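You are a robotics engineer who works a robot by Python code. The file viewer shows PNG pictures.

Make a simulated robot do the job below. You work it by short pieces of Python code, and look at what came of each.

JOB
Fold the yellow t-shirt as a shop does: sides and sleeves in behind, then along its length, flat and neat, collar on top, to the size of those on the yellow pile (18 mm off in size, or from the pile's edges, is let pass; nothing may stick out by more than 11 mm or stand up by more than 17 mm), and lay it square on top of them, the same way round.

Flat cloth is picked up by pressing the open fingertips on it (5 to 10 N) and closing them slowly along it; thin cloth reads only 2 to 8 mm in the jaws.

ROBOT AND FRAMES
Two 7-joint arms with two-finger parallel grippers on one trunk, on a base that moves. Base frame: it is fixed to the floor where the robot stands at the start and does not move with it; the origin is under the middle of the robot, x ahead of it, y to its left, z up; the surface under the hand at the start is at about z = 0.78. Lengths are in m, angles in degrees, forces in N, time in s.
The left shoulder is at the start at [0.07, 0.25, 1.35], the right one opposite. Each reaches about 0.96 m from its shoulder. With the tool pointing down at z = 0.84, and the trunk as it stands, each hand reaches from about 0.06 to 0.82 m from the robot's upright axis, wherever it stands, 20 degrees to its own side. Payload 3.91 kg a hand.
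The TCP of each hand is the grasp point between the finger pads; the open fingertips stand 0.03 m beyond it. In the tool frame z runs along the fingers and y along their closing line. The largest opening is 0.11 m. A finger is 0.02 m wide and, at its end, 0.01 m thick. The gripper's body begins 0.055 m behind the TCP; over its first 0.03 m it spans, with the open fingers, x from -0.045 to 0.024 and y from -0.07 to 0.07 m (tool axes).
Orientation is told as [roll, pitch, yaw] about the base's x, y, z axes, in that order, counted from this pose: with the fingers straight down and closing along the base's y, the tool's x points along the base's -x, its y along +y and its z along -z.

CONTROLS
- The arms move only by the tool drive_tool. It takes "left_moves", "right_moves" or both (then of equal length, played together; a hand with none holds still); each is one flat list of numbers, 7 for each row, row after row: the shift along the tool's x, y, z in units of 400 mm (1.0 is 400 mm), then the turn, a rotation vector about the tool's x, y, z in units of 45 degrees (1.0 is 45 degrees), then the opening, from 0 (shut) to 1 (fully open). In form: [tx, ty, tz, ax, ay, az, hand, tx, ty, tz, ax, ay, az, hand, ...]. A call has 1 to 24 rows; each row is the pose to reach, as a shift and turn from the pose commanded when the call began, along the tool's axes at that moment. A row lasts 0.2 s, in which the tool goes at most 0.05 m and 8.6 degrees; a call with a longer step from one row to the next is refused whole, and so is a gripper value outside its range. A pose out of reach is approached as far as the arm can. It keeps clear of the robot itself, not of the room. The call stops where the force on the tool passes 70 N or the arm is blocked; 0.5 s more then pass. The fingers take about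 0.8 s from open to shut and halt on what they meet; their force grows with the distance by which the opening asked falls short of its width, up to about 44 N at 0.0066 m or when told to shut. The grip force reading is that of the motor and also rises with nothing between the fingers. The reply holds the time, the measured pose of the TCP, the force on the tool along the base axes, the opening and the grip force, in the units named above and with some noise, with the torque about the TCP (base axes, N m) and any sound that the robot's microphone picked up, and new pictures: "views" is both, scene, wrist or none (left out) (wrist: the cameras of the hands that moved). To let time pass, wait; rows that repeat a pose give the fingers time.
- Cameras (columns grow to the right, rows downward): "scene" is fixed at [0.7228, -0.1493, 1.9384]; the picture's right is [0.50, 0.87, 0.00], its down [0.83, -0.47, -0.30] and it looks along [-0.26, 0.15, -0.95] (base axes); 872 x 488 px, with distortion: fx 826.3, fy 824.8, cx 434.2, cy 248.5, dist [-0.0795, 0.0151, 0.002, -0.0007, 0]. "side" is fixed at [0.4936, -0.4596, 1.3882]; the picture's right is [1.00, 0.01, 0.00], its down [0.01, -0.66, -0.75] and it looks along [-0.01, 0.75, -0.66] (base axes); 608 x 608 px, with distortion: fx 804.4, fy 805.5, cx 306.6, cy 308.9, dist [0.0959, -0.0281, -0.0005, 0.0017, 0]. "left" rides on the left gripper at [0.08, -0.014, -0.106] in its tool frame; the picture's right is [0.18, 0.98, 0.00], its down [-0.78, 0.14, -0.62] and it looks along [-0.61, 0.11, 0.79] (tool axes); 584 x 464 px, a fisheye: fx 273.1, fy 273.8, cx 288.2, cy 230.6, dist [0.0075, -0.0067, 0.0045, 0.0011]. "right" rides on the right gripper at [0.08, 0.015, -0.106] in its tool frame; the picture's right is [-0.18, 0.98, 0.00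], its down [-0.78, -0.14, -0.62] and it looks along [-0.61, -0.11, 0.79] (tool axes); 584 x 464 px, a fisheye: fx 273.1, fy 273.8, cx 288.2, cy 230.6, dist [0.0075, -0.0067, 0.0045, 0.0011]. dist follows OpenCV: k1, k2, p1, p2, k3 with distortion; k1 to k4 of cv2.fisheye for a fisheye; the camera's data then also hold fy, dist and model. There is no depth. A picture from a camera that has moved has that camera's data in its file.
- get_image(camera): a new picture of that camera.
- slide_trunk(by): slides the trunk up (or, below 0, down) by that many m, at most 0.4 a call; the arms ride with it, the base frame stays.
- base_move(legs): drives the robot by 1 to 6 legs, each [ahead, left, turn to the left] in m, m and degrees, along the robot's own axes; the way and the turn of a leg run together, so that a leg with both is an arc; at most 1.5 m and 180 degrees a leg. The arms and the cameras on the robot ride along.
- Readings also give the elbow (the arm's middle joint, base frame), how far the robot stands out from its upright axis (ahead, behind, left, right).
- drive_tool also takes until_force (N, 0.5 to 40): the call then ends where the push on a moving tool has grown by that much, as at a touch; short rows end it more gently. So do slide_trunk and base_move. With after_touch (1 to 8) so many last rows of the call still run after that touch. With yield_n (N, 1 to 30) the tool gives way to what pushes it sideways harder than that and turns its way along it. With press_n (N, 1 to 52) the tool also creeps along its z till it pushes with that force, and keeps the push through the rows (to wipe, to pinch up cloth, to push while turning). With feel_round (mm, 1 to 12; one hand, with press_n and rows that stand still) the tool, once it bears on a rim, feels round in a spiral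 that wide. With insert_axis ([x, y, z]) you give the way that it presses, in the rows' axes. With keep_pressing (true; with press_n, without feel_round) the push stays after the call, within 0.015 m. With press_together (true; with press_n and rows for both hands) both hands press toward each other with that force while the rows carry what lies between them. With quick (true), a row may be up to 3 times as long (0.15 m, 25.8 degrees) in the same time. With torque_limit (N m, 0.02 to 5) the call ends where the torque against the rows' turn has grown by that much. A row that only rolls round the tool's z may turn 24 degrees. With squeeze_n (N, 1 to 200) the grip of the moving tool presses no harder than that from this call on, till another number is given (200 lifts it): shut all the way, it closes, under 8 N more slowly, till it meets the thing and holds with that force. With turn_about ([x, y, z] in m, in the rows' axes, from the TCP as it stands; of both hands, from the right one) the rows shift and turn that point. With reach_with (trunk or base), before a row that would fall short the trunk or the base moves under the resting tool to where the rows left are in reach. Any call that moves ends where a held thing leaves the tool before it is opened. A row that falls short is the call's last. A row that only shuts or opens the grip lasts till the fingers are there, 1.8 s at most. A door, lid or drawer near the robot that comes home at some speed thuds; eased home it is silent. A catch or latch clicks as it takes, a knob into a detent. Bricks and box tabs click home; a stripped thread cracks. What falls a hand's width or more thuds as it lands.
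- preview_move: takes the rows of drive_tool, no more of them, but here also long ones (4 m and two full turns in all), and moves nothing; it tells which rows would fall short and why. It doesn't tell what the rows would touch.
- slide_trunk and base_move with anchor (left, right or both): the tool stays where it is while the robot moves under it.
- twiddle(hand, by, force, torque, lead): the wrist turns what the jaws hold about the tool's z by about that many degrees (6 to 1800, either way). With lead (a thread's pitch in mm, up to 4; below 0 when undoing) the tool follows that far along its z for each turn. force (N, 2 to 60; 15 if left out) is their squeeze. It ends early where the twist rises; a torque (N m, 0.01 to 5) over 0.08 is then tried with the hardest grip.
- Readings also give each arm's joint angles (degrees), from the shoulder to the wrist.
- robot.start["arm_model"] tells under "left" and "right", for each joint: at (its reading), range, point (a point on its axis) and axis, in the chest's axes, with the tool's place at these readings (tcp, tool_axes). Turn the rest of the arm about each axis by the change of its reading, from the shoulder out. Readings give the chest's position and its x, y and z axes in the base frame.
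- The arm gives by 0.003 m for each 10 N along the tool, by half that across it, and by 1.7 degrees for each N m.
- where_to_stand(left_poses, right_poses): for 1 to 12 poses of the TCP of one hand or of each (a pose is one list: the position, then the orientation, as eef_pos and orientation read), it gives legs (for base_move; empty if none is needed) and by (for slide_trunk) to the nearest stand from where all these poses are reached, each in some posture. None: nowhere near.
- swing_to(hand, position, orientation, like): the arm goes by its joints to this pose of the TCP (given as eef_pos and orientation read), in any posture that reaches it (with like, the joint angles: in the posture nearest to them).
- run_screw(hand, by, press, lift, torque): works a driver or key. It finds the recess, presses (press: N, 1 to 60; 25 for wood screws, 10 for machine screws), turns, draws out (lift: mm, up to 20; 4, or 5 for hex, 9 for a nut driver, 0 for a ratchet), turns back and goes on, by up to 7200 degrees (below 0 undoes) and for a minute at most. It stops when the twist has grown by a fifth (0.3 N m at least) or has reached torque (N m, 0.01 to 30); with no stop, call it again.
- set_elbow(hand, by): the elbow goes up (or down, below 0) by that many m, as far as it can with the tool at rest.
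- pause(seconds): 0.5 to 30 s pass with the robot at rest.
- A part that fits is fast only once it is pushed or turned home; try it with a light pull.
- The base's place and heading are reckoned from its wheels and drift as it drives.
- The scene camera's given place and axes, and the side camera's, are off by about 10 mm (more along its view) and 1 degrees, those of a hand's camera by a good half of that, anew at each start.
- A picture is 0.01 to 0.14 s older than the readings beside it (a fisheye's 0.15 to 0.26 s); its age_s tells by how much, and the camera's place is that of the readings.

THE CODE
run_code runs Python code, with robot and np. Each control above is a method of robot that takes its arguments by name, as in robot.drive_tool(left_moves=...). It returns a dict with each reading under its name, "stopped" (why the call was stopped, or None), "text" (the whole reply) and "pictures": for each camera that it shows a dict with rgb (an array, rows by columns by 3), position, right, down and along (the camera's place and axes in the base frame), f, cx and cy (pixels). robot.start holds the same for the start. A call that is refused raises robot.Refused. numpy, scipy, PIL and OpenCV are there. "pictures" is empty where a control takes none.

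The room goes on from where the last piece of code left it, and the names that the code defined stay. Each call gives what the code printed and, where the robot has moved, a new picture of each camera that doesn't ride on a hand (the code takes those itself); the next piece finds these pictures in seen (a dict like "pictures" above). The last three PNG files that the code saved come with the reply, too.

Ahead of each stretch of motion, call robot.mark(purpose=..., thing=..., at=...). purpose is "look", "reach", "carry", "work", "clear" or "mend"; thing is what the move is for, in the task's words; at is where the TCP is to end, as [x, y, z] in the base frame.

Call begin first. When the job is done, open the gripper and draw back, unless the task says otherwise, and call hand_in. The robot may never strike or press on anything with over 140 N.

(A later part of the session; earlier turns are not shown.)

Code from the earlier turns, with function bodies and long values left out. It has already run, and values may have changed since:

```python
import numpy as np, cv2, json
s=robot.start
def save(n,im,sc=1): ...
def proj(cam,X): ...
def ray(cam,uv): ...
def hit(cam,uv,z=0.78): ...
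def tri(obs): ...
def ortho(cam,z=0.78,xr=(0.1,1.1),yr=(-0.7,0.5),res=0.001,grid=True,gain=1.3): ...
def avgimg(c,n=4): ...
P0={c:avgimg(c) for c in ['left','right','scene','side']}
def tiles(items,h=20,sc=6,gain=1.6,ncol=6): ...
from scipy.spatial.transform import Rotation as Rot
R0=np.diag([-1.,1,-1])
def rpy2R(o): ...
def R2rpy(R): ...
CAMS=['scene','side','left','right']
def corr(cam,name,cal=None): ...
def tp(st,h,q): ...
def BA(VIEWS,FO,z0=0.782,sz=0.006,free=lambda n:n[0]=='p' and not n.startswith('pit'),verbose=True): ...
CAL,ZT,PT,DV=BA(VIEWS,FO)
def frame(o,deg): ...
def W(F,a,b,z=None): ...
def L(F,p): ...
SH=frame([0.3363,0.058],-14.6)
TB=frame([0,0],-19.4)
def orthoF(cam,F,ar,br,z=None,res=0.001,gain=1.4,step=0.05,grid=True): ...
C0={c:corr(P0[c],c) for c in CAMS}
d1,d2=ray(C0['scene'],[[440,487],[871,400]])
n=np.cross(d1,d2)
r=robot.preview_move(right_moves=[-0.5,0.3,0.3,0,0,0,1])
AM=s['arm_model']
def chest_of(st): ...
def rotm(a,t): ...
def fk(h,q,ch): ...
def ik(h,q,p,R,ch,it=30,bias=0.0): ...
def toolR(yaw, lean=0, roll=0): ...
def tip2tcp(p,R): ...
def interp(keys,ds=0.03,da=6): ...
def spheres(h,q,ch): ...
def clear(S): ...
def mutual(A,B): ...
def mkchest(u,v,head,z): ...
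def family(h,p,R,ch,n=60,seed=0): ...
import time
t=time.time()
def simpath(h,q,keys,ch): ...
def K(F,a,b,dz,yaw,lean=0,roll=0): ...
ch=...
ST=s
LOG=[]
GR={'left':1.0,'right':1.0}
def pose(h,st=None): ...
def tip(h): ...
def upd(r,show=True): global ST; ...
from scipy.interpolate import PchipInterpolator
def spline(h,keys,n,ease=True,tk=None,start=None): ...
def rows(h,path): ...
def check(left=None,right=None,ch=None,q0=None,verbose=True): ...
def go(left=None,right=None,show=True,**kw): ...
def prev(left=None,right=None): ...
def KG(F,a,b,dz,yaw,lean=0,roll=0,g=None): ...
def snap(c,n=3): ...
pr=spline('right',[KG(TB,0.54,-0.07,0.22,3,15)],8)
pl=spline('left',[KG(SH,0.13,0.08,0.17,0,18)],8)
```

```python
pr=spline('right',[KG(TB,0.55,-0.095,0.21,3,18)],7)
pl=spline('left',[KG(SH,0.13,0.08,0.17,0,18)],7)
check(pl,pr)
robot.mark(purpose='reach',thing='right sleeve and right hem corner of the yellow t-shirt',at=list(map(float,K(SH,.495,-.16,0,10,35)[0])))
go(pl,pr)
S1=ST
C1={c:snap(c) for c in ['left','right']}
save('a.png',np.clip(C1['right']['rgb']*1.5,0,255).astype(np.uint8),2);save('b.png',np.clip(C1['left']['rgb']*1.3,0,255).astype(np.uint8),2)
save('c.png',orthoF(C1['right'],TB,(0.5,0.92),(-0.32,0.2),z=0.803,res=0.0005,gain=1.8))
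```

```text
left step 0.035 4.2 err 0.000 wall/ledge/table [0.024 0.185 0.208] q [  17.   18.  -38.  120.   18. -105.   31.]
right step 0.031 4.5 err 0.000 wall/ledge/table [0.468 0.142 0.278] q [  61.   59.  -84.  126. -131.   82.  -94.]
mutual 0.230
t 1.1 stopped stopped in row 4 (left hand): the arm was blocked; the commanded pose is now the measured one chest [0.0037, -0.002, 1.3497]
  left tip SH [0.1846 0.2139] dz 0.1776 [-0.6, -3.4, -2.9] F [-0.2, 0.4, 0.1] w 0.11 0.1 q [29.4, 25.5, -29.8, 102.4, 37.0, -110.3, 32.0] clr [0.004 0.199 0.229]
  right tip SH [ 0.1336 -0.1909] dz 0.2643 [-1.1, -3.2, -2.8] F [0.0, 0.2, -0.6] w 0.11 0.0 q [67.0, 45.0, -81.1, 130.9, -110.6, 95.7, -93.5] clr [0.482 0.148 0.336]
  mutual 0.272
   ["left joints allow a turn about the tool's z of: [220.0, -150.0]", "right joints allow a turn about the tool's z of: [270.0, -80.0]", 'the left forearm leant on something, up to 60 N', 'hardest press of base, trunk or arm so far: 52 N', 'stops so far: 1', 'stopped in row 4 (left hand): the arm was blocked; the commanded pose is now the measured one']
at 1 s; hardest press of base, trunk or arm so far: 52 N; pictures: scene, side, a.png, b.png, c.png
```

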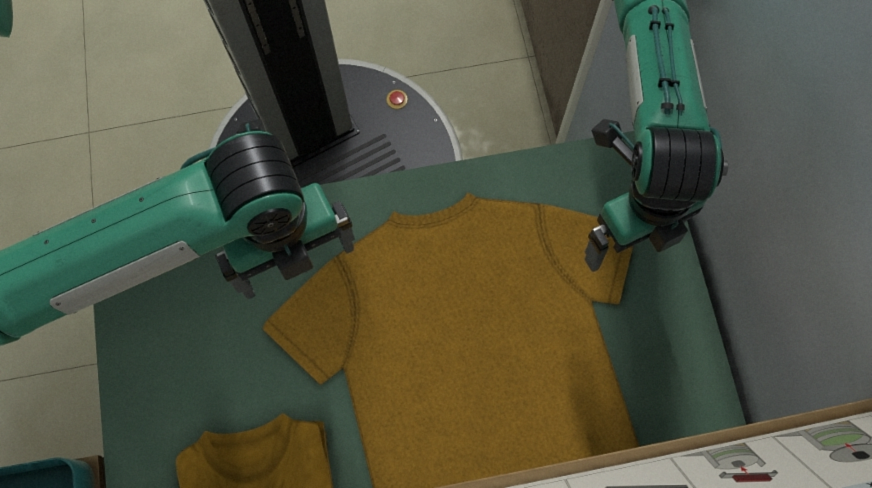

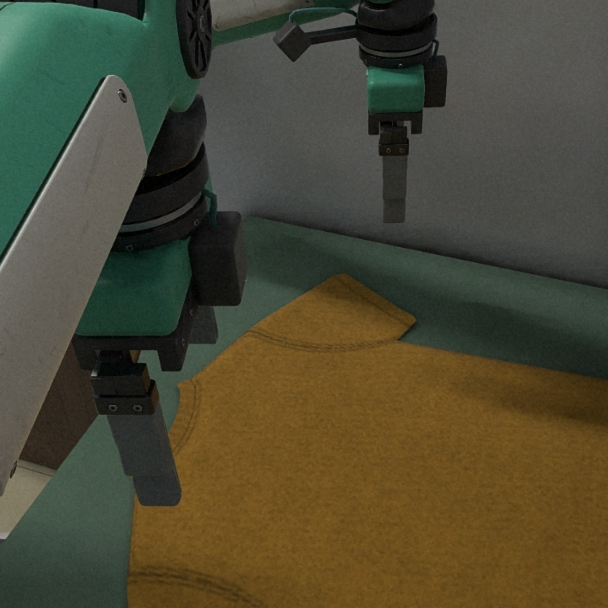

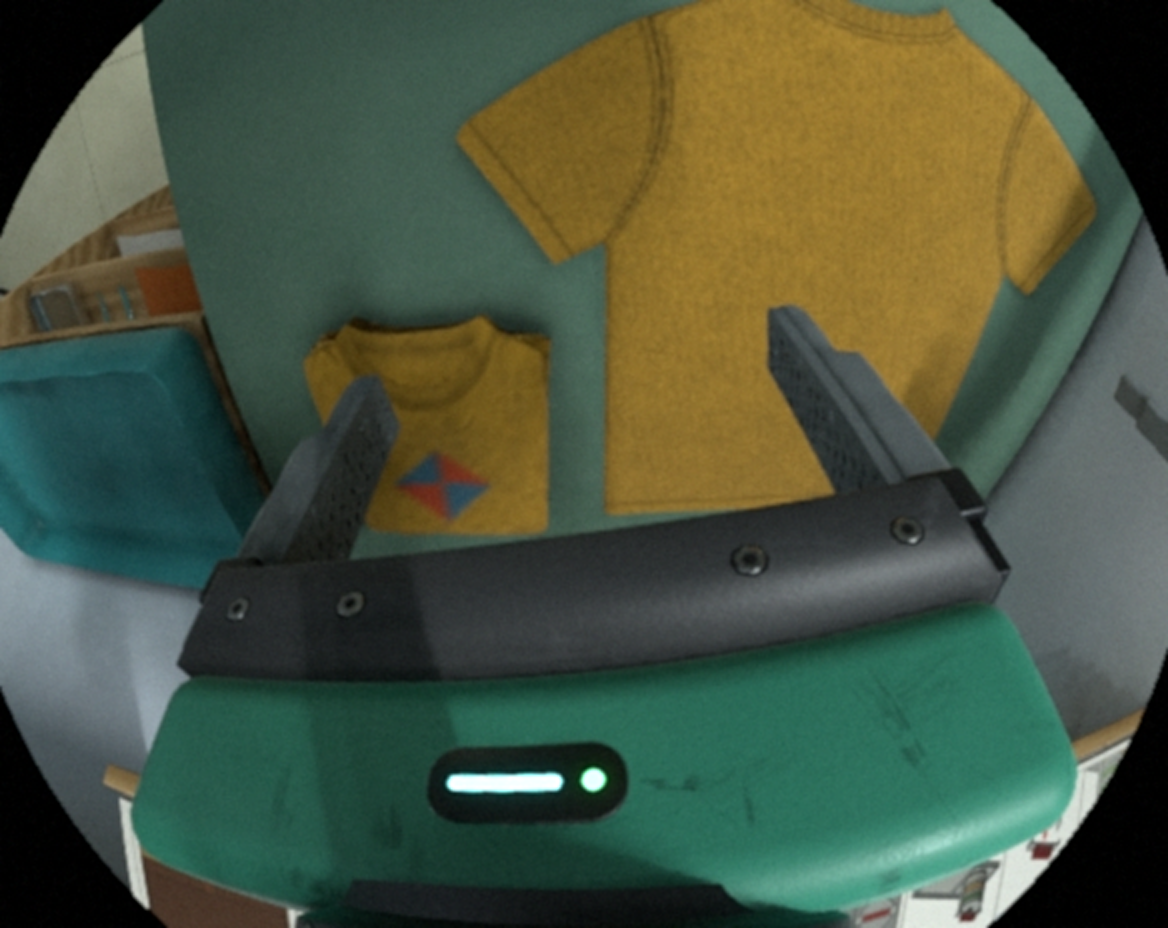

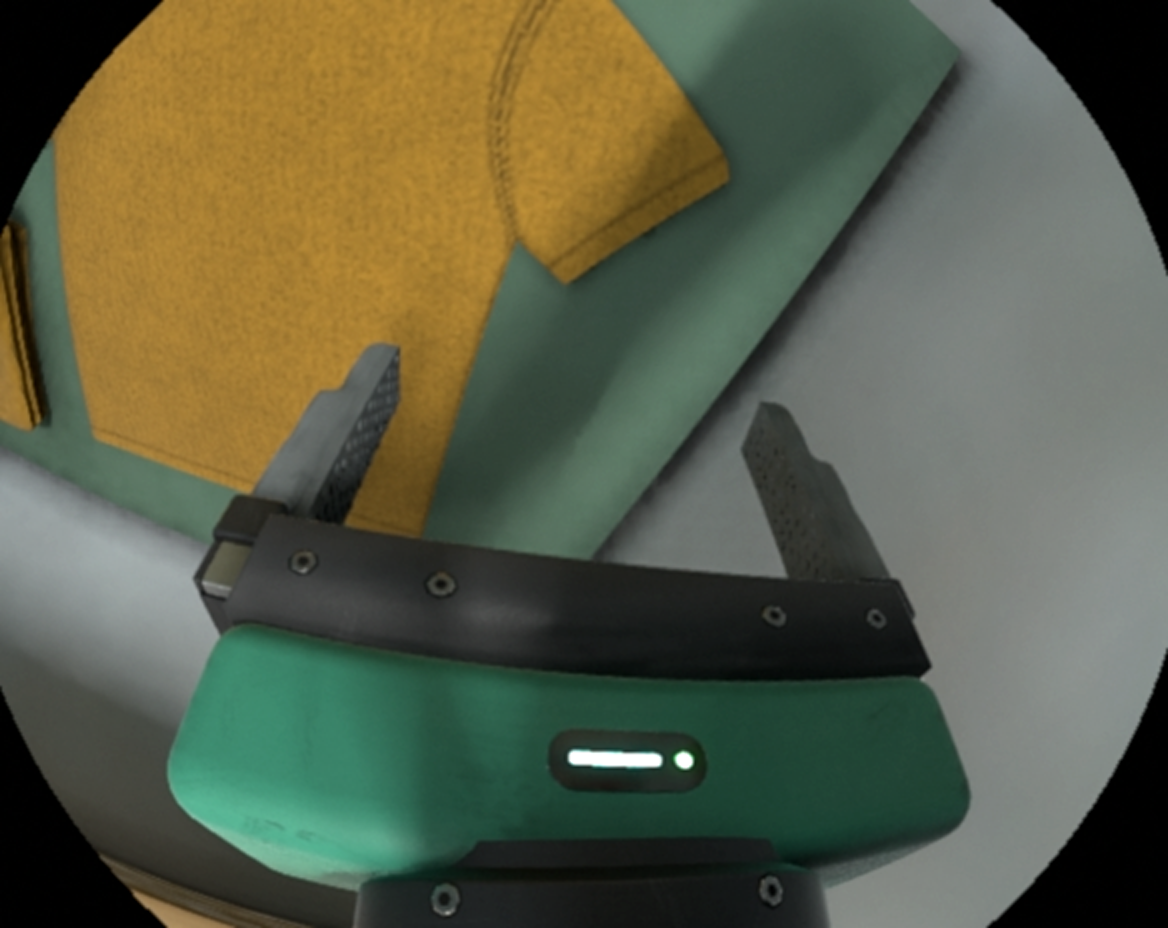

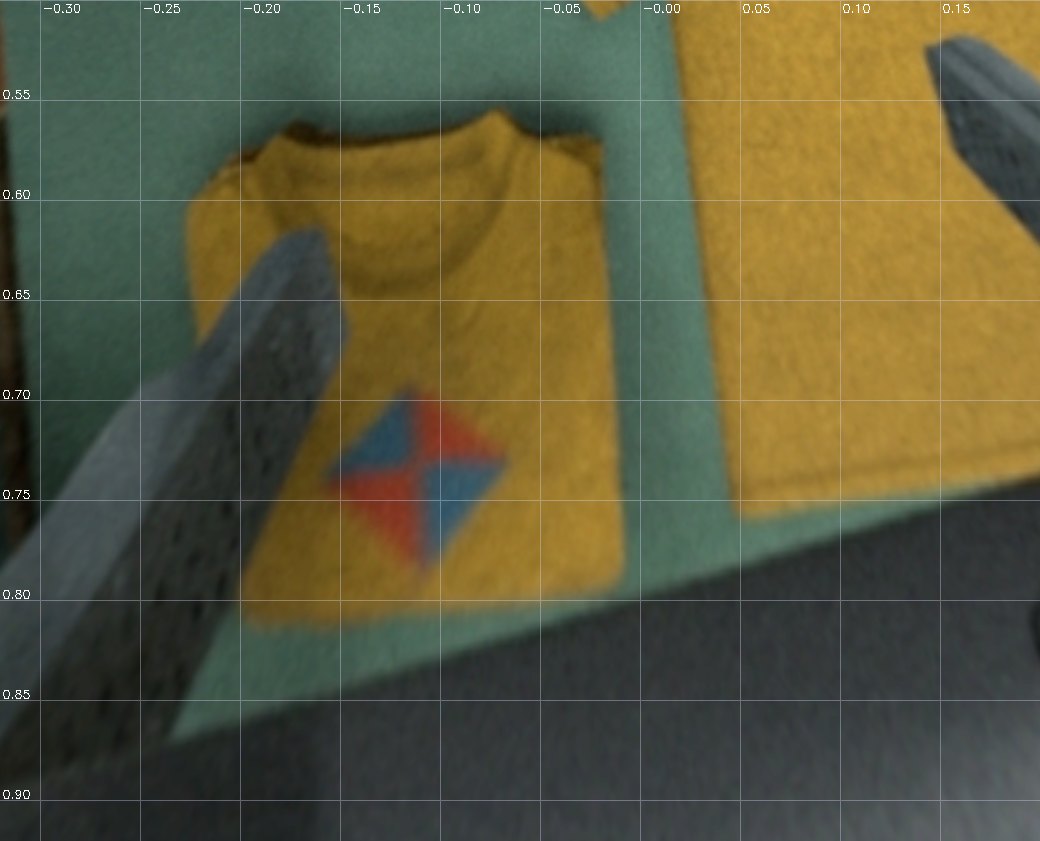

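```python
def swivel(h,q,ch):
    pts=fk(h,q,ch)[2];S_,E_,W_=pts[1],pts[3],pts[5];n=(W_-S_)/np.linalg.norm(W_-S_)
    d=np.array([0,0,-1.]);d-=n*(d@n);d/=np.linalg.norm(d);o=np.cross(n,d)*(1 if h=='left' else -1)
    e=E_-S_;return np.degrees(np.arctan2(e@o,e@d))
ch=chest_of(ST)
for h in('left','right'):
    q0=np.array(s[h+'_joint angles']);q1=np.array(ST[h+'_joint angles'])
    x1,R1,_,_=fk(h,q1,ch);x0,R0_,_,_=fk(h,q0,ch)
    Q,E=simpath(h,q0,interp([(x0,R0_),(x1,R1)],0.005),ch)
    print(h,q0,q1,np.round(Q[-1],1),[round(swivel(h,q,ch),1) for q in(q0,q1,Q[-1])],L(TB,ST[h+'_elbow']),ST[h+'_elbow'])
print(ST['text'])
time.sleep(0.6)
C1b={c:snap(c) for c in ['left','right']}
for c in C1: print(c,C1[c]['position'],C1b[c]['position'],np.abs(C1[c]['rgb'].astype(float)-C1b[c]['rgb']).mean(),C1b[c]['age_s'])
save('c.png',orthoF(C1b['right'],TB,(0.5,0.92),(-0.32,0.2),z=0.803,res=0.0005,gain=1.8))
save('a.png',orthoF(C1b['right'],SH,(-0.05,0.6),(-0.5,0.35),gain=1.8))
save('b.png',orthoF(C1b['left'],SH,(-0.05,0.6),(-0.5,0.35),gain=1.3))
```

```text
left [  30.6   21.9  -22.2   95.6   33.  -114.9   25.6] [  29.4   25.5  -29.8  102.4   37.  -110.3   32. ] [  26.9   21.   -24.3  102.4   31.2 -113.4   27.1] [np.float64(31.1), np.float64(37.4), np.float64(30.6)] [0.1117007 0.4773026] [0.2639, 0.4131, 1.04]
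right [  68.2   40.8  -80.3  131.  -105.6   97.5  -92.4] [  67.    45.   -81.1  130.9 -110.6   95.7  -93.5] [  67.1   45.   -81.2  130.9 -110.6   95.6  -93.5] [np.float64(77.8), np.float64(79.3), np.float64(79.4)] [ 0.49695454 -0.37523591] [0.3441, -0.519, 1.237]
clock: 1.1
left_eef_pos: [0.5671, 0.2189, 0.9834]
left_orientation: [-0.6, -3.4, -2.9]
left_force: [-0.2, 0.4, 0.1]
left_ft_torque: [-0.05, -0.01, 0.0]
left_grip_width: 0.11
left_gripper_force: 0.1
left_joint angles: [29.4, 25.5, -29.8, 102.4, 37.0, -110.3, 32.0]
left_elbow: [0.2639, 0.4131, 1.04]
right_eef_pos: [0.4158, -0.1597, 1.0701]
right_orientation: [-1.1, -3.2, -2.8]
right_force: [0.0, 0.2, -0.6]
right_ft_torque: [-0.05, 0.0, 0.0]
right_grip_width: 0.11
right_gripper_force: 0.0
right_joint angles: [67.0, 45.0, -81.1, 130.9, -110.6, 95.7, -93.5]
right_elbow: [0.3441, -0.519, 1.237]
left joints allow a turn about the tool's z of: [220.0, -150.0]
right joints allow a turn about the tool's z of: [270.0, -80.0]
the left forearm leant on something, up to 60 N
trunk travel left (down, up): [-0.784, 0.156]
robot x, y, heading: [-0.0042, 0.0019, -0.2]
stands out: [0.62, 0.29, 0.5, 0.59]
chest position: [0.0037, -0.002, 1.3497]
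chest axes: [[1.0, -0.0001, -0.0027], [0.0001, 1.0, 0.0016], [0.0027, -0.0016, 1.0]]
hardest press of base, trunk or arm so far: 52 N
stops so far: 1
stopped in row 4 (left hand): the arm was blocked; the commanded pose is now the measured one
left [0.47793061 0.2071983  1.08827173] [0.47793061 0.2071983  1.08827173] 0.7639692568099512 0.235
right [ 0.34017759 -0.13970574  1.16755139] [ 0.34017759 -0.13970574  1.16755139] 4.047375659344985 0.247
at 1 s; hardest press of base, trunk or arm so far: 52 N; pictures: c.png, a.png, b.png
```

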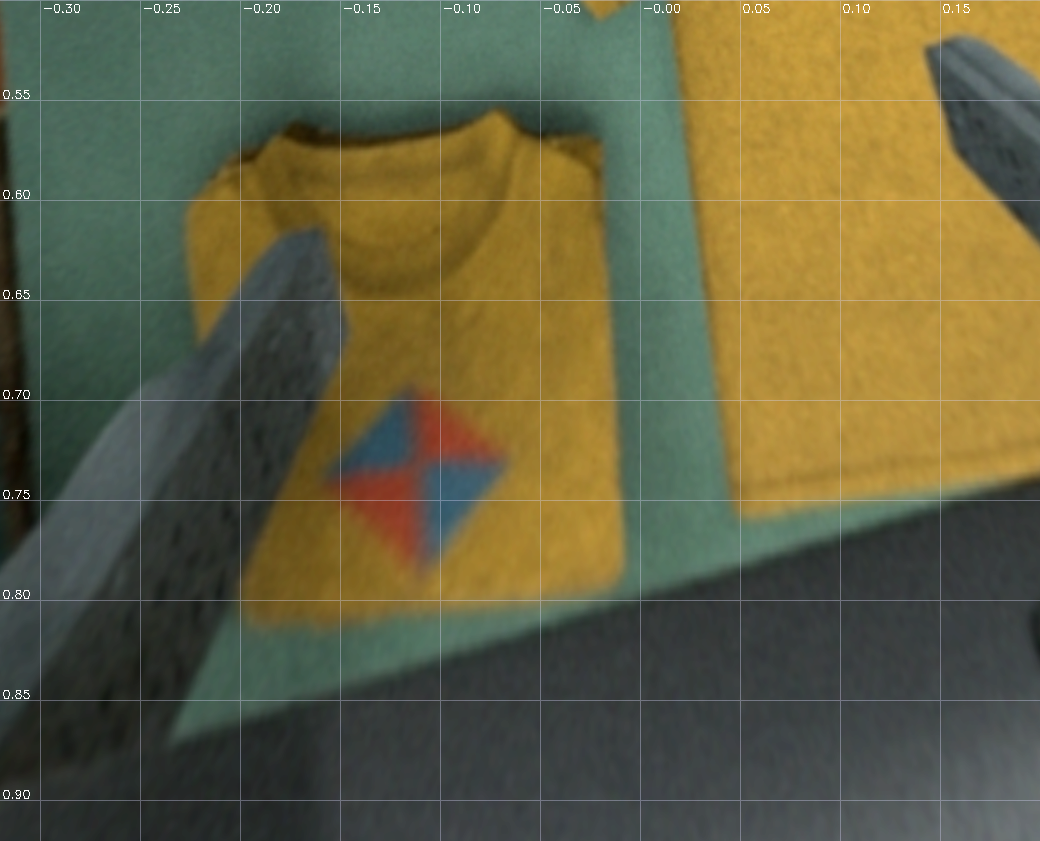

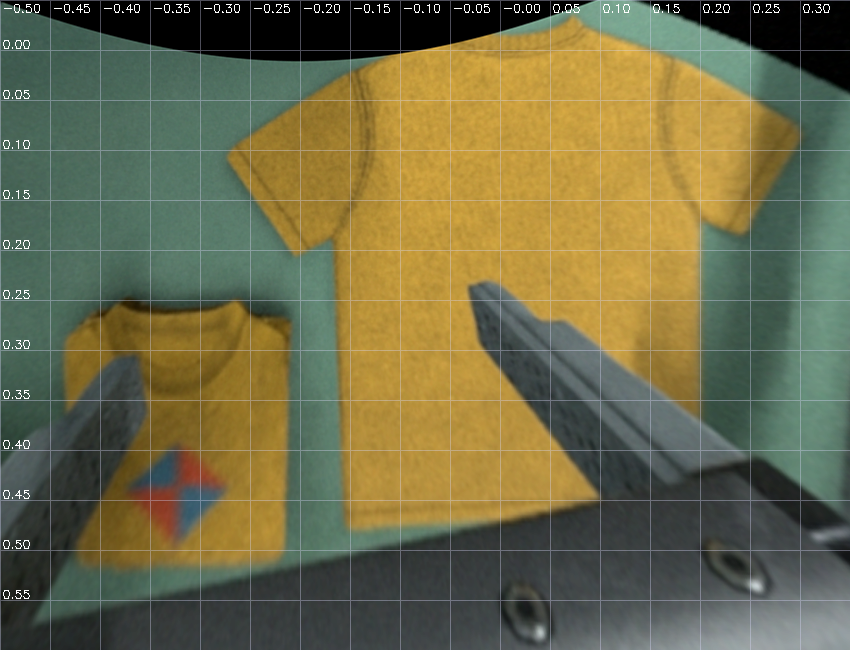

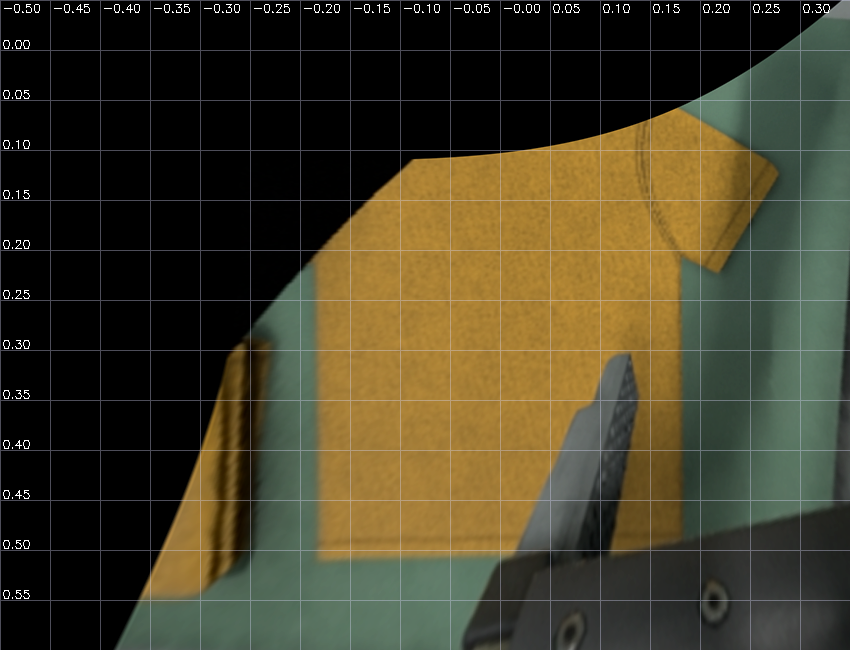

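```python
def nullfam(h,q,p,R,ch,span=40,step=4):
    q,e=ik(h,q,p,R,ch,it=80)
    if e>2e-3: return []
    out=[q];rg=np.array(AM[h]['range'])
    for sg in(1,-1):
        qq=q.copy();nprev=None
        for i in range(span):
            x,Rx,pts,axs=fk(h,qq,ch);J=np.vstack([np.cross(axs,x-pts).T,0.3*axs.T]);n=np.linalg.svd(J)[2][-1]
            if nprev is None: n=n*sg*np.sign(n[2]+1e-9)
            elif n@nprev<0:n=-n
            nprev=n;qn=qq+n*step
            if (qn<rg[:,0]).any() or (qn>rg[:,1]).any():break
            qq,e=ik(h,qn,p,R,ch)
            if e>2e-3:break
            out.append(qq)
    return out
def jm(h,q):
    rg=np.array(AM[h]['range']);return np.minimum(q-rg[:,0],rg[:,1]-q).min()
def okrange(h,k,ch,q):
    f=nullfam(h,q,k[0],k[1],ch);good=[]
    for x in f:
        c=clear(spheres(h,x,ch))
        if jm(h,x)>8 and c[0]>0.04 and c[1]>0.025 and c[2]>0.025: good.append(swivel(h,x,ch))
    return '%4d..%-4d'%(min(good),max(good)) if good else ('   none   ' if f else '  unreach ')
qL=np.array([17,10,-55,95,5,-85,45.]);qR=np.array([58,20,-86,60,-146,50,-115.])
KS=[('left',K(SH,.135,-.25,0,0,20)),('left',K(SH,.135,-.1,0.1,0,20)),('left',K(SH,.135,.25,0,0,20)),('left',K(SH,.135,.12,0.1,0,20)),('left',K(SH,.495,.08,0,0,35)),('left',K(SH,.03,.08,0,0,20)),
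    ('right',K(SH,.495,-.15,0,0,35)),('right',K(SH,.495,-.1,0.045,0,35)),('right',K(SH,.495,.15,0,15,35)),('right',K(SH,.495,.1,0.045,15,35)),('right',K(SH,.03,-.08,0,0,20))]
print(' '*24,' '.join(['L slvR    ','L arcR    ','L slvL    ','L arcL    ','L hem     ','L col     ','R hemR    ','R arc     ','R hemL    ','R arc     ','R col']))
for uv in [(0,-0.1),(0.03,-0.06),(0.08,-0.02)]:
  for hd in(0,15,30):
    for z in(1.35,1.22):
        ch=mkchest(*uv,hd,z)
        print('%-24s'%str((*uv,hd,z)),' '.join(okrange(h,k,ch,qL if h=='left' else qR) for h,k in KS))
```

```text
L slvR     L arcR     L slvL     L arcL     L hem      L col      R hemR     R arc      R hemL     R arc      R col
(0, -0.1, 0, 1.35)        -12..119   -17..126   -27..61    -18..56     unreach   -17..64     67..131    65..129    unreach    unreach    65..112 
(0, -0.1, 0, 1.22)         -6..129    44..126   -26..52     31..48    -21..135   -17..54     62..133    61..134    unreach    unreach    54..124 
(0, -0.1, 15, 1.35)         4..85    -10..131   -22..68    -15..62     unreach   -22..68     78..134    72..103    unreach    unreach    66..113 
(0, -0.1, 15, 1.22)        11..94     33..135   -18..54     23..53     unreach   -18..59     68..124    65..102    unreach    55..135    63..127 
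(0, -0.1, 30, 1.35)         none       3..109   -12..129    -6..130    unreach   -19..120    90..103    81..88     unreach    67..137    71..112 
(0, -0.1, 30, 1.22)         none      18..120    -8..69      0..140    unreach   -14..129    72..100    65..89     59..136    60..107    67..120 
(0.03, -0.06, 0, 1.35)    -13..109   -18..124   -22..52    -17..45    -31..132   -21..52     75..129    70..127    unreach    unreach    67..107 
(0.03, -0.06, 0, 1.22)     -6..117    50..130   -21..43     34..39    -15..134   -18..45     67..131    62..115    unreach     none      59..123 
(0.03, -0.06, 15, 1.35)     3..72    -14..131   -21..55    -14..50     unreach   -25..56     88..108    80..90     unreach    64..131    71..106 
(0.03, -0.06, 15, 1.22)    14..79     40..132   -17..44     29..44      none     -21..49     71..101    65..90     60..132    60..135    66..122 
(0.03, -0.06, 30, 1.35)     none       1..102   -14..66     -9..63     unreach   -24..67      none       none      72..134    73..86     75..104 
(0.03, -0.06, 30, 1.22)     none      27..114   -10..52     17..141    unreach   -16..57     76..91     68..82     65..132    63..80     71..116 
(0.08, -0.02, 0, 1.35)    -18..95    -24..123   -15..47    -18..38    -15..130   -26..37     87..106    79..90     unreach    62..122    69..97  
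(0.08, -0.02, 0, 1.22)     -7..100    60..147   -17..39      none     -11..131     none      71..101    66..92     59..100    58..135    66..116 
(0.08, -0.02, 15, 1.35)    -3..60    -21..120   -19..46    -18..41     unreach   -31..44      none       none      72..131    74..83     72..96  
(0.08, -0.02, 15, 1.22)    13..59     51..131   -15..38     35..35     17..131   -27..38     78..86     69..78     64..131    64..74     71..118 
(0.08, -0.02, 30, 1.35)     none     -11..97    -15..50    -13..47     unreach   -29..53      none       none      82..82      none      75..93  
(0.08, -0.02, 30, 1.22)     none      39..103   -11..42     29..42     unreach   -24..46      none      74..76     69..74     67..69      none
at 1 s; hardest press of base, trunk or arm so far: 52 N; pictures: none, as the robot has not moved
```

```python
def simseq(ch,q0,seqs,verbose=True):
    """seqs: list of dict(hand->list of keys); both hands interpolated together"""
    q={h:np.array(q0[h],float) for h in q0};res=[]
    for sq in seqs:
        n=14;S={};info={}
        for h in('left','right'):
            x,R,_,_=fk(h,q[h],ch)
            if h in sq:
                path=spline(h,sq[h],n*len(sq[h]) if False else 24,start=(x,R,0.05))
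                Q,E=simpath(h,q[h],[k[:2] for k in path],ch);q[h]=Q[-1]
            else: Q=[q[h]]*24;E=np.zeros(1)
            S[h]=[spheres(h,x,ch) for x in Q]
            info[h]='%s err %.3f jm %3.0f el %3.0f clr %s sw %3.0f'%(h[0],E.max(),min(jm(h,x) for x in Q),min(x[3] for x in Q),np.round(np.min([clear(x) for x in S[h]],0),3),swivel(h,q[h],ch))
        if verbose: print('   ',info['left'],'|',info['right'],'| mut %.3f'%min(mutual(a,b) for a,b in zip(S['left'],S['right'])))
    return q
q0={h:ST[h+'_joint angles'] for h in('left','right')}
for stand in [(0.02,-0.075,15,1.25),(0.02,-0.075,20,1.28),(0.01,-0.09,20,1.25)]:
    ch=mkchest(*stand);print(stand,[np.round(clear(spheres(h,q0[h],ch)),3) for h in q0])
    ll=25
    q=simseq(ch,q0,[dict(left=[K(SH,.13,.25,0.04,5,ll)],right=[K(SH,.33,.05,0.10,10,30),K(SH,.495,.155,0.03,12,35)]),
      dict(left=[K(SH,.13,.25,0.0,5,ll)],right=[K(SH,.495,.155,0.0,12,35)]),
      dict(left=[K(SH,.13,.12,0.1,5,ll),K(SH,.13,-.03,0.01,5,ll)],right=[K(SH,.495,.105,0.04,12,35),K(SH,.495,.05,0.01,12,35)])])
    print('    ',{h:np.round(q[h]) for h in q})
```

```text
(0.02, -0.075, 15, 1.25) [array([0.048, 0.309, 0.152]), array([0.445, 0.051, 0.237])]
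    l err 0.000 jm   5 el 102 clr [0.048 0.31  0.104] sw  42 | r err 0.000 jm  13 el  15 clr [0.125 0.049 0.076] sw  78 | mut 0.129
    l err 0.000 jm  34 el  99 clr [0.05  0.34  0.064] sw  43 | r err 0.011 jm   4 el   6 clr [0.125 0.071 0.045] sw 109 | mut 0.186
    l err 0.000 jm  18 el 101 clr [0.056 0.304 0.072] sw  24 | r err 0.000 jm  14 el  16 clr [0.137 0.04  0.048] sw 118 | mut 0.160
     {'left': array([ 18.,   9., -56., 108.,   7., -89.,  34.]), 'right': array([  79.,   11., -123.,   53., -120.,   45.,  -93.])}
(0.02, -0.075, 20, 1.28) [array([0.022, 0.346, 0.182]), array([0.41 , 0.033, 0.267])]
    l err 0.000 jm   5 el  96 clr [0.022 0.338 0.104] sw  40 | r err 0.000 jm  14 el  26 clr [0.125 0.033 0.076] sw  81 | mut 0.148
    l err 0.000 jm  38 el  92 clr [0.05  0.34  0.064] sw  40 | r err 0.000 jm   7 el   9 clr [0.125 0.067 0.046] sw  79 | mut 0.194
    l err 0.000 jm  23 el  93 clr [0.056 0.304 0.072] sw  22 | r err 0.000 jm  14 el  16 clr [0.127 0.049 0.049] sw  86 | mut 0.158
     {'left': array([ 18.,   6., -58., 101.,   6., -84.,  31.]), 'right': array([  62.,   21.,  -88.,   55., -144.,   56., -102.])}
(0.01, -0.09, 20, 1.25) [array([0.037, 0.364, 0.152]), array([0.425, 0.043, 0.237])]
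    l err 0.000 jm   5 el  96 clr [0.037 0.34  0.104] sw  40 | r err 0.000 jm  14 el  21 clr [0.125 0.043 0.076] sw  80 | mut 0.146
    l err 0.000 jm  35 el  92 clr [0.05  0.34  0.064] sw  40 | r err 0.009 jm   4 el   6 clr [0.125 0.07  0.045] sw  90 | mut 0.189
    l err 0.000 jm  20 el  94 clr [0.056 0.304 0.072] sw  25 | r err 0.000 jm  14 el  16 clr [0.132 0.047 0.048] sw  97 | mut 0.159
     {'left': array([ 21.,   6., -57., 103.,   9., -88.,  31.]), 'right': array([  70.,   20., -100.,   54., -134.,   53., -100.])}
at 1 s; hardest press of base, trunk or arm so far: 52 N; pictures: none, as the robot has not moved
```

```python
for stand in [(0.03,-0.075,16,1.2),(0.03,-0.075,16,1.23)]:
    ch=mkchest(*stand);print(stand,[np.round(clear(spheres(h,q0[h],ch)),3) for h in q0])
    print('   base path',[round(clear(spheres('left',q0['left'],mkchest(stand[0]*f,stand[1]*f,stand[2]*f,1.35)))[0],3) for f in np.linspace(0,1,6)],[round(clear(spheres('right',q0['right'],mkchest(stand[0]*f,stand[1]*f,stand[2]*f,1.35)))[1],3) for f in np.linspace(0,1,6)])
    ll=30
    q=simseq(ch,q0,[dict(left=[K(SH,.13,.25,0.04,5,ll)],right=[K(SH,.33,0.03,0.09,10,30),K(SH,.495,.155,0.03,15,37)]),
      dict(left=[K(SH,.13,.25,0.0,5,ll)],right=[K(SH,.495,.155,0.0,15,37)]),
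      dict(left=[K(SH,.13,.12,0.1,0,ll),K(SH,.13,-.03,0.01,-5,ll)],right=[K(SH,.495,.105,0.04,0,37),K(SH,.495,.05,0.01,-10,37)])])
    print('    ',{h:np.round(q[h]) for h in q})
```

```text
(0.03, -0.075, 16, 1.2) [array([0.042, 0.315, 0.102]), array([0.438, 0.038, 0.187])]
   base path [np.float64(0.004), np.float64(0.013), np.float64(0.024), np.float64(0.037), np.float64(0.046), np.float64(0.042)] [np.float64(0.152), np.float64(0.126), np.float64(0.101), np.float64(0.078), np.float64(0.057), np.float64(0.037)]
    l err 0.000 jm   5 el 103 clr [0.043 0.316 0.098] sw  42 | r err 0.000 jm  14 el  41 clr [0.13  0.035 0.07 ] sw  81 | mut 0.147
    l err 0.000 jm  33 el 107 clr [0.052 0.35  0.058] sw  42 | r err 0.000 jm  24 el  36 clr [0.13  0.074 0.04 ] sw  81 | mut 0.207
    l err 0.000 jm  18 el 108 clr [0.057 0.317 0.067] sw  28 | r err 0.000 jm  19 el  36 clr [0.13  0.067 0.043] sw  82 | mut 0.151
     {'left': array([ 20.,  12., -56., 116.,  12., -89.,  26.]), 'right': array([  68.,   12.,  -87.,   53., -145.,   75.,  -87.])}
(0.03, -0.075, 16, 1.23) [array([0.042, 0.31 , 0.132]), array([0.438, 0.037, 0.217])]
   base path [np.float64(0.004), np.float64(0.013), np.float64(0.024), np.float64(0.037), np.float64(0.046), np.float64(0.042)] [np.float64(0.152), np.float64(0.126), np.float64(0.101), np.float64(0.078), np.float64(0.057), np.float64(0.037)]
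    l err 0.000 jm   5 el 103 clr [0.043 0.311 0.098] sw  43 | r err 0.000 jm  14 el  36 clr [0.13  0.036 0.07 ] sw  81 | mut 0.147
    l err 0.000 jm  37 el 104 clr [0.052 0.35  0.058] sw  43 | r err 0.000 jm  21 el  29 clr [0.13  0.073 0.04 ] sw  81 | mut 0.207
    l err 0.000 jm  22 el 105 clr [0.057 0.317 0.067] sw  26 | r err 0.000 jm  18 el  30 clr [0.13  0.066 0.043] sw  82 | mut 0.149
     {'left': array([ 17.,  13., -55., 113.,  10., -84.,  25.]), 'right': array([  66.,   10.,  -88.,   49., -146.,   72.,  -87.])}
at 1 s; hardest press of base, trunk or arm so far: 52 N; pictures: none, as the robot has not moved
```

```python
robot.mark(purpose='mend',thing='left elbow off the wall; stand for the left side of the yellow t-shirt',at=[0.48,0.29,0.98])
r=upd(robot.base_move(legs=[[-0.003,-0.08,16]]))
print(r['robot x, y, heading'],L(TB,r['chest position']))
```

```text
t 2.9 stopped None chest [0.0124, -0.0804, 1.3496]
  left tip SH [0.0955 0.2627] dz 0.1772 [-0.6, -3.4, 13.3] F [-0.1, -0.1, 0.1] w 0.11 0.0 q [29.5, 25.4, -29.8, 102.2, 36.9, -110.4, 32.0] clr [0.038 0.283 0.25 ]
  right tip SH [ 0.1576 -0.1405] dz 0.2642 [-1.0, -3.1, 13.4] F [0.1, 0.0, -0.5] w 0.11 0.1 q [67.0, 45.0, -81.1, 131.0, -110.6, 95.6, -93.5] clr [0.434 0.029 0.336]
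  mutual 0.272
   ['the left forearm leant on something, up to 12 N', 'hardest press of base, trunk or arm so far: 52 N', 'stops so far: 1']
[0.0066, -0.0792, 16.0] [ 0.03840172 -0.0717163 ]
at 3 s; hardest press of base, trunk or arm so far: 52 N; pictures: scene, side
```

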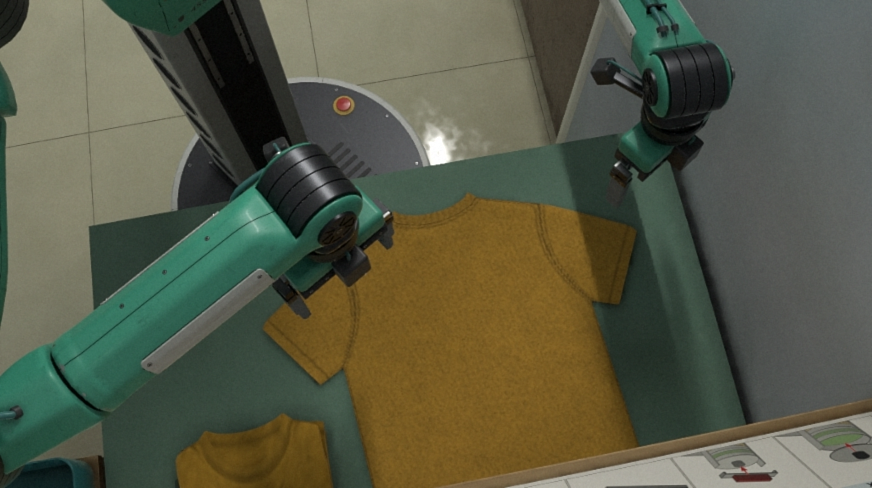

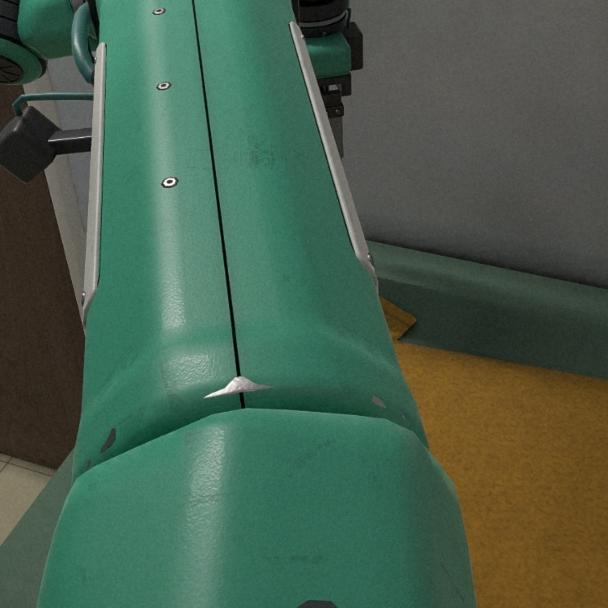

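```python
robot.mark(purpose='reach',thing='left sleeve and left hem corner of the yellow t-shirt',at=list(map(float,K(SH,.13,.25,0,5,30)[0])))
r=upd(robot.slide_trunk(by=-0.115))
time.sleep(0.4)
C2={c:snap(c) for c in ['left','right']};S2=ST
save('a.png',orthoF(C2['right'],SH,(-0.05,0.6),(-0.5,0.35),gain=1.8))
save('b.png',orthoF(C2['left'],SH,(-0.05,0.4),(0.0,0.4),gain=1.3,res=0.0005))
pl=spline('left',[KG(SH,.125,.245,0.035,3,30,g=0.036)],12)
pr=spline('right',[KG(SH,.30,-0.02,0.11,15,25,g=0.08),KG(SH,.47,.14,0.045,15,37,g=0.036)],12)
check(pl,pr);prev(pl,pr)
```

```text
t 4.9 stopped None chest [0.0116, -0.0803, 1.2353]
  left tip SH [0.0952 0.2628] dz 0.0632 [-0.6, -3.5, 13.3] F [0.2, 0.1, 0.1] w 0.11 0.0 q [29.5, 25.3, -29.8, 102.1, 36.9, -110.3, 31.9] clr [0.039 0.302 0.135]
  right tip SH [ 0.1576 -0.1408] dz 0.1495 [-1.1, -3.2, 13.4] F [0.1, 0.0, -0.2] w 0.11 0.0 q [66.8, 45.1, -81.0, 130.9, -110.7, 95.6, -93.7] clr [0.435 0.03  0.221]
  mutual 0.272
   ['hardest press of base, trunk or arm so far: 52 N', 'stops so far: 1']
left step 0.004 3.8 err 0.000 wall/ledge/table [0.038 0.303 0.094] q [ 19.  32. -32. 109.  33. -76.  10.]
right step 0.044 5.6 err 0.000 wall/ledge/table [0.147 0.029 0.085] q [  68.    8.  -87.   52. -144.   63. -105.]
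mutual 0.170
every row is in reach
at 5 s; hardest press of base, trunk or arm so far: 52 N; pictures: scene, side, a.png, b.png
```

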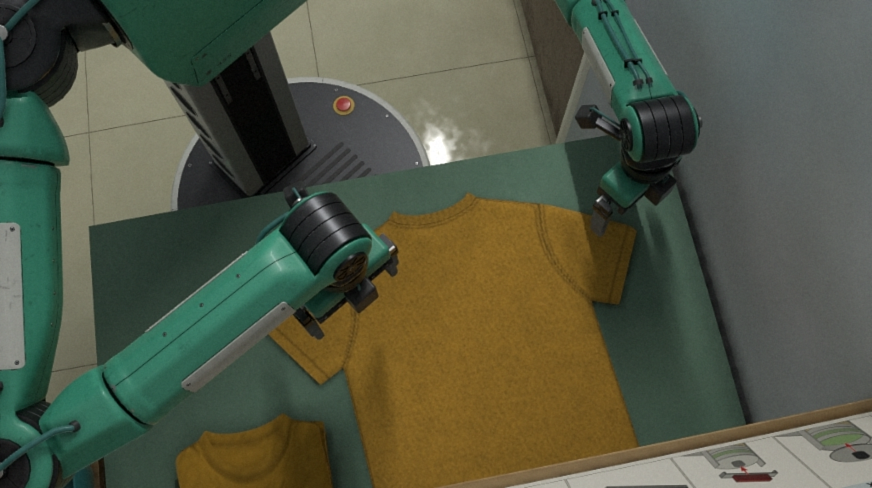

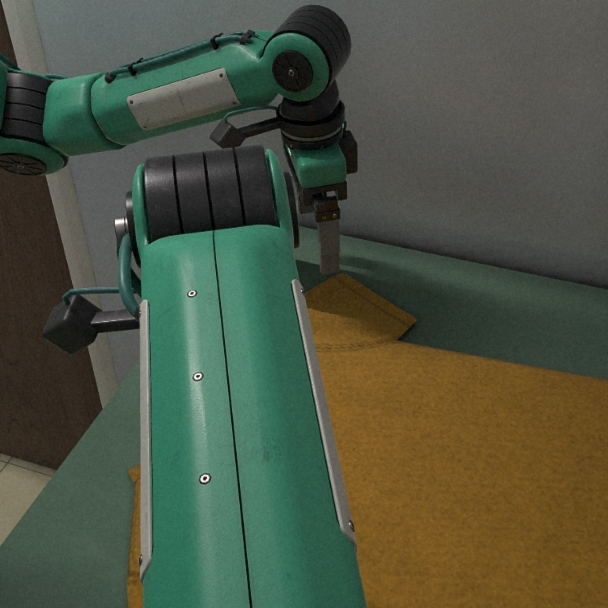

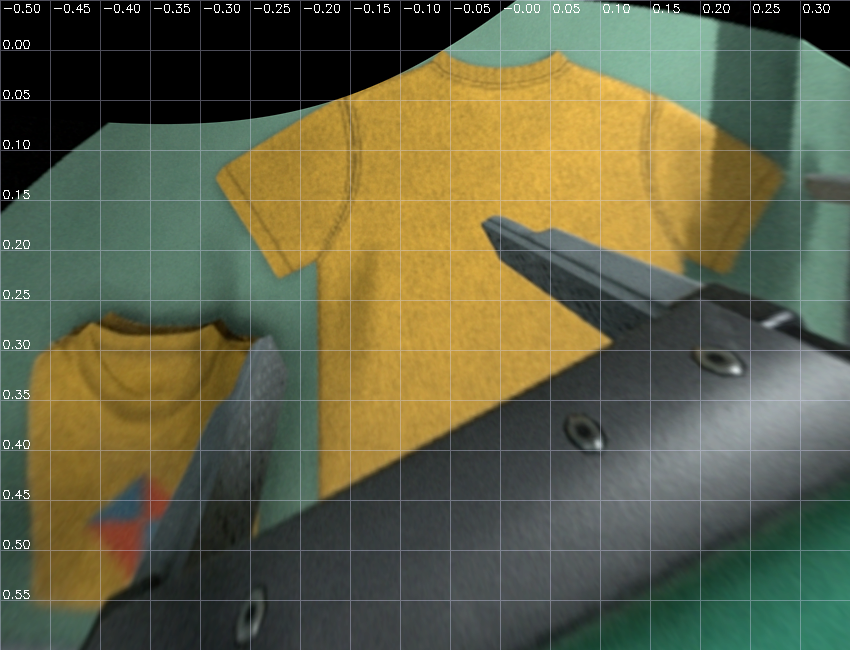

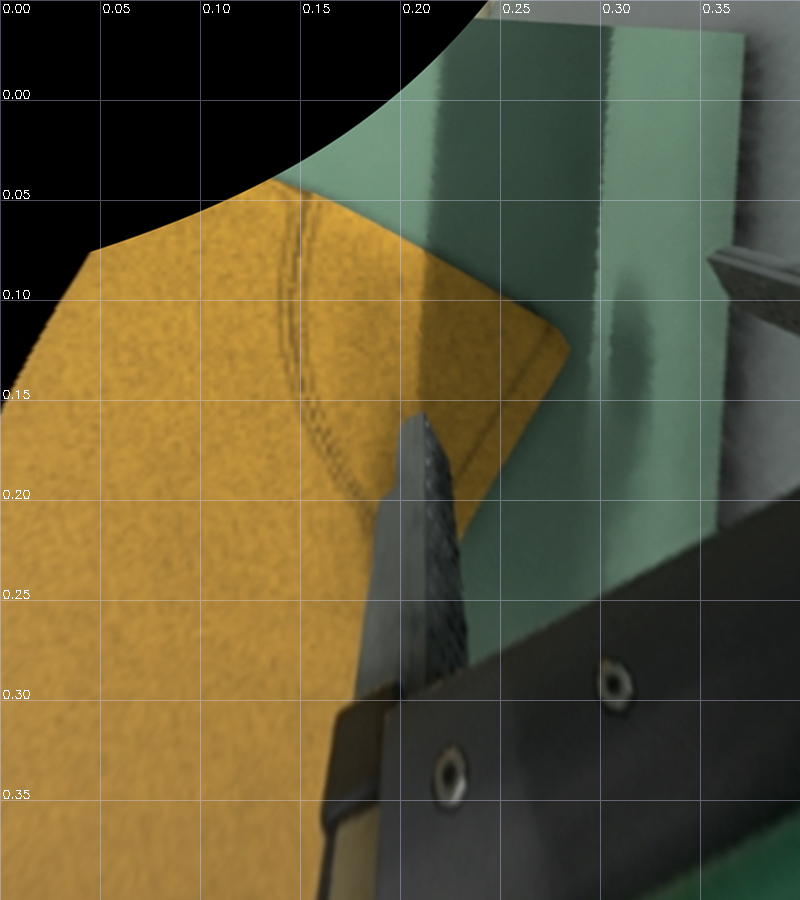

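```python
def pick(cam,F,a,b,z): return proj(cam,W(F,a,b,z))
o1r={k:pick(C1b['right'],SH,*v,ZT) for k,v in dict(tipR=(.105,-.274),lowR=(.206,-.204),pitR=(.19,-.167),hemR=(.48,-.154),cL=(-.035,.077),tipL=(.081,.301),lowL=(.186,.243),pitL=(.168,.2)).items()}
o1r.update({k:pick(C1b['right'],TB,*v,.803) for k,v in dict(pcL=(.5535,-.0715),pcR=(.562,-.178),pl0=(.692,-.1135),pl1=(.731,-.066),pl2=(.788,-.107),pl3=(.738,-.158),plc=(.735,-.111),pfL=(.796,-.008)).items()})
o2r={k:pick(C2['right'],SH,*v,ZT) for k,v in dict(tipR=(.127,-.285),lowR=(.228,-.22),pitR=(.212,-.183),cR=(.001,-.058),cL=(0.001,.058),tipL=(.125,.284),lowL=(.224,.226),pcR=(.272,-.408),pcL=(.272,-.285),pl0=(.422,-.353),pl3=(.475,-.414),plc=(.47,-.363),pfR=(.56,-.468)).items()}
it=[('1:'+k,C1b['right'],v) for k,v in o1r.items()]+[('2:'+k,C2['right'],v) for k,v in o2r.items()]
save('a.png',tiles(it,ncol=7,gain=1.8))
save('b.png',np.clip(C2['right']['rgb'][60:330,20:250]*1.8,0,255).astype(np.uint8),4)
save('c.png',np.clip(C1b['left']['rgb'][80:240,0:80]*1.4,0,255).astype(np.uint8),6)
```

```text
at 5 s; hardest press of base, trunk or arm so far: 52 N; pictures: a.png, b.png, c.png
```

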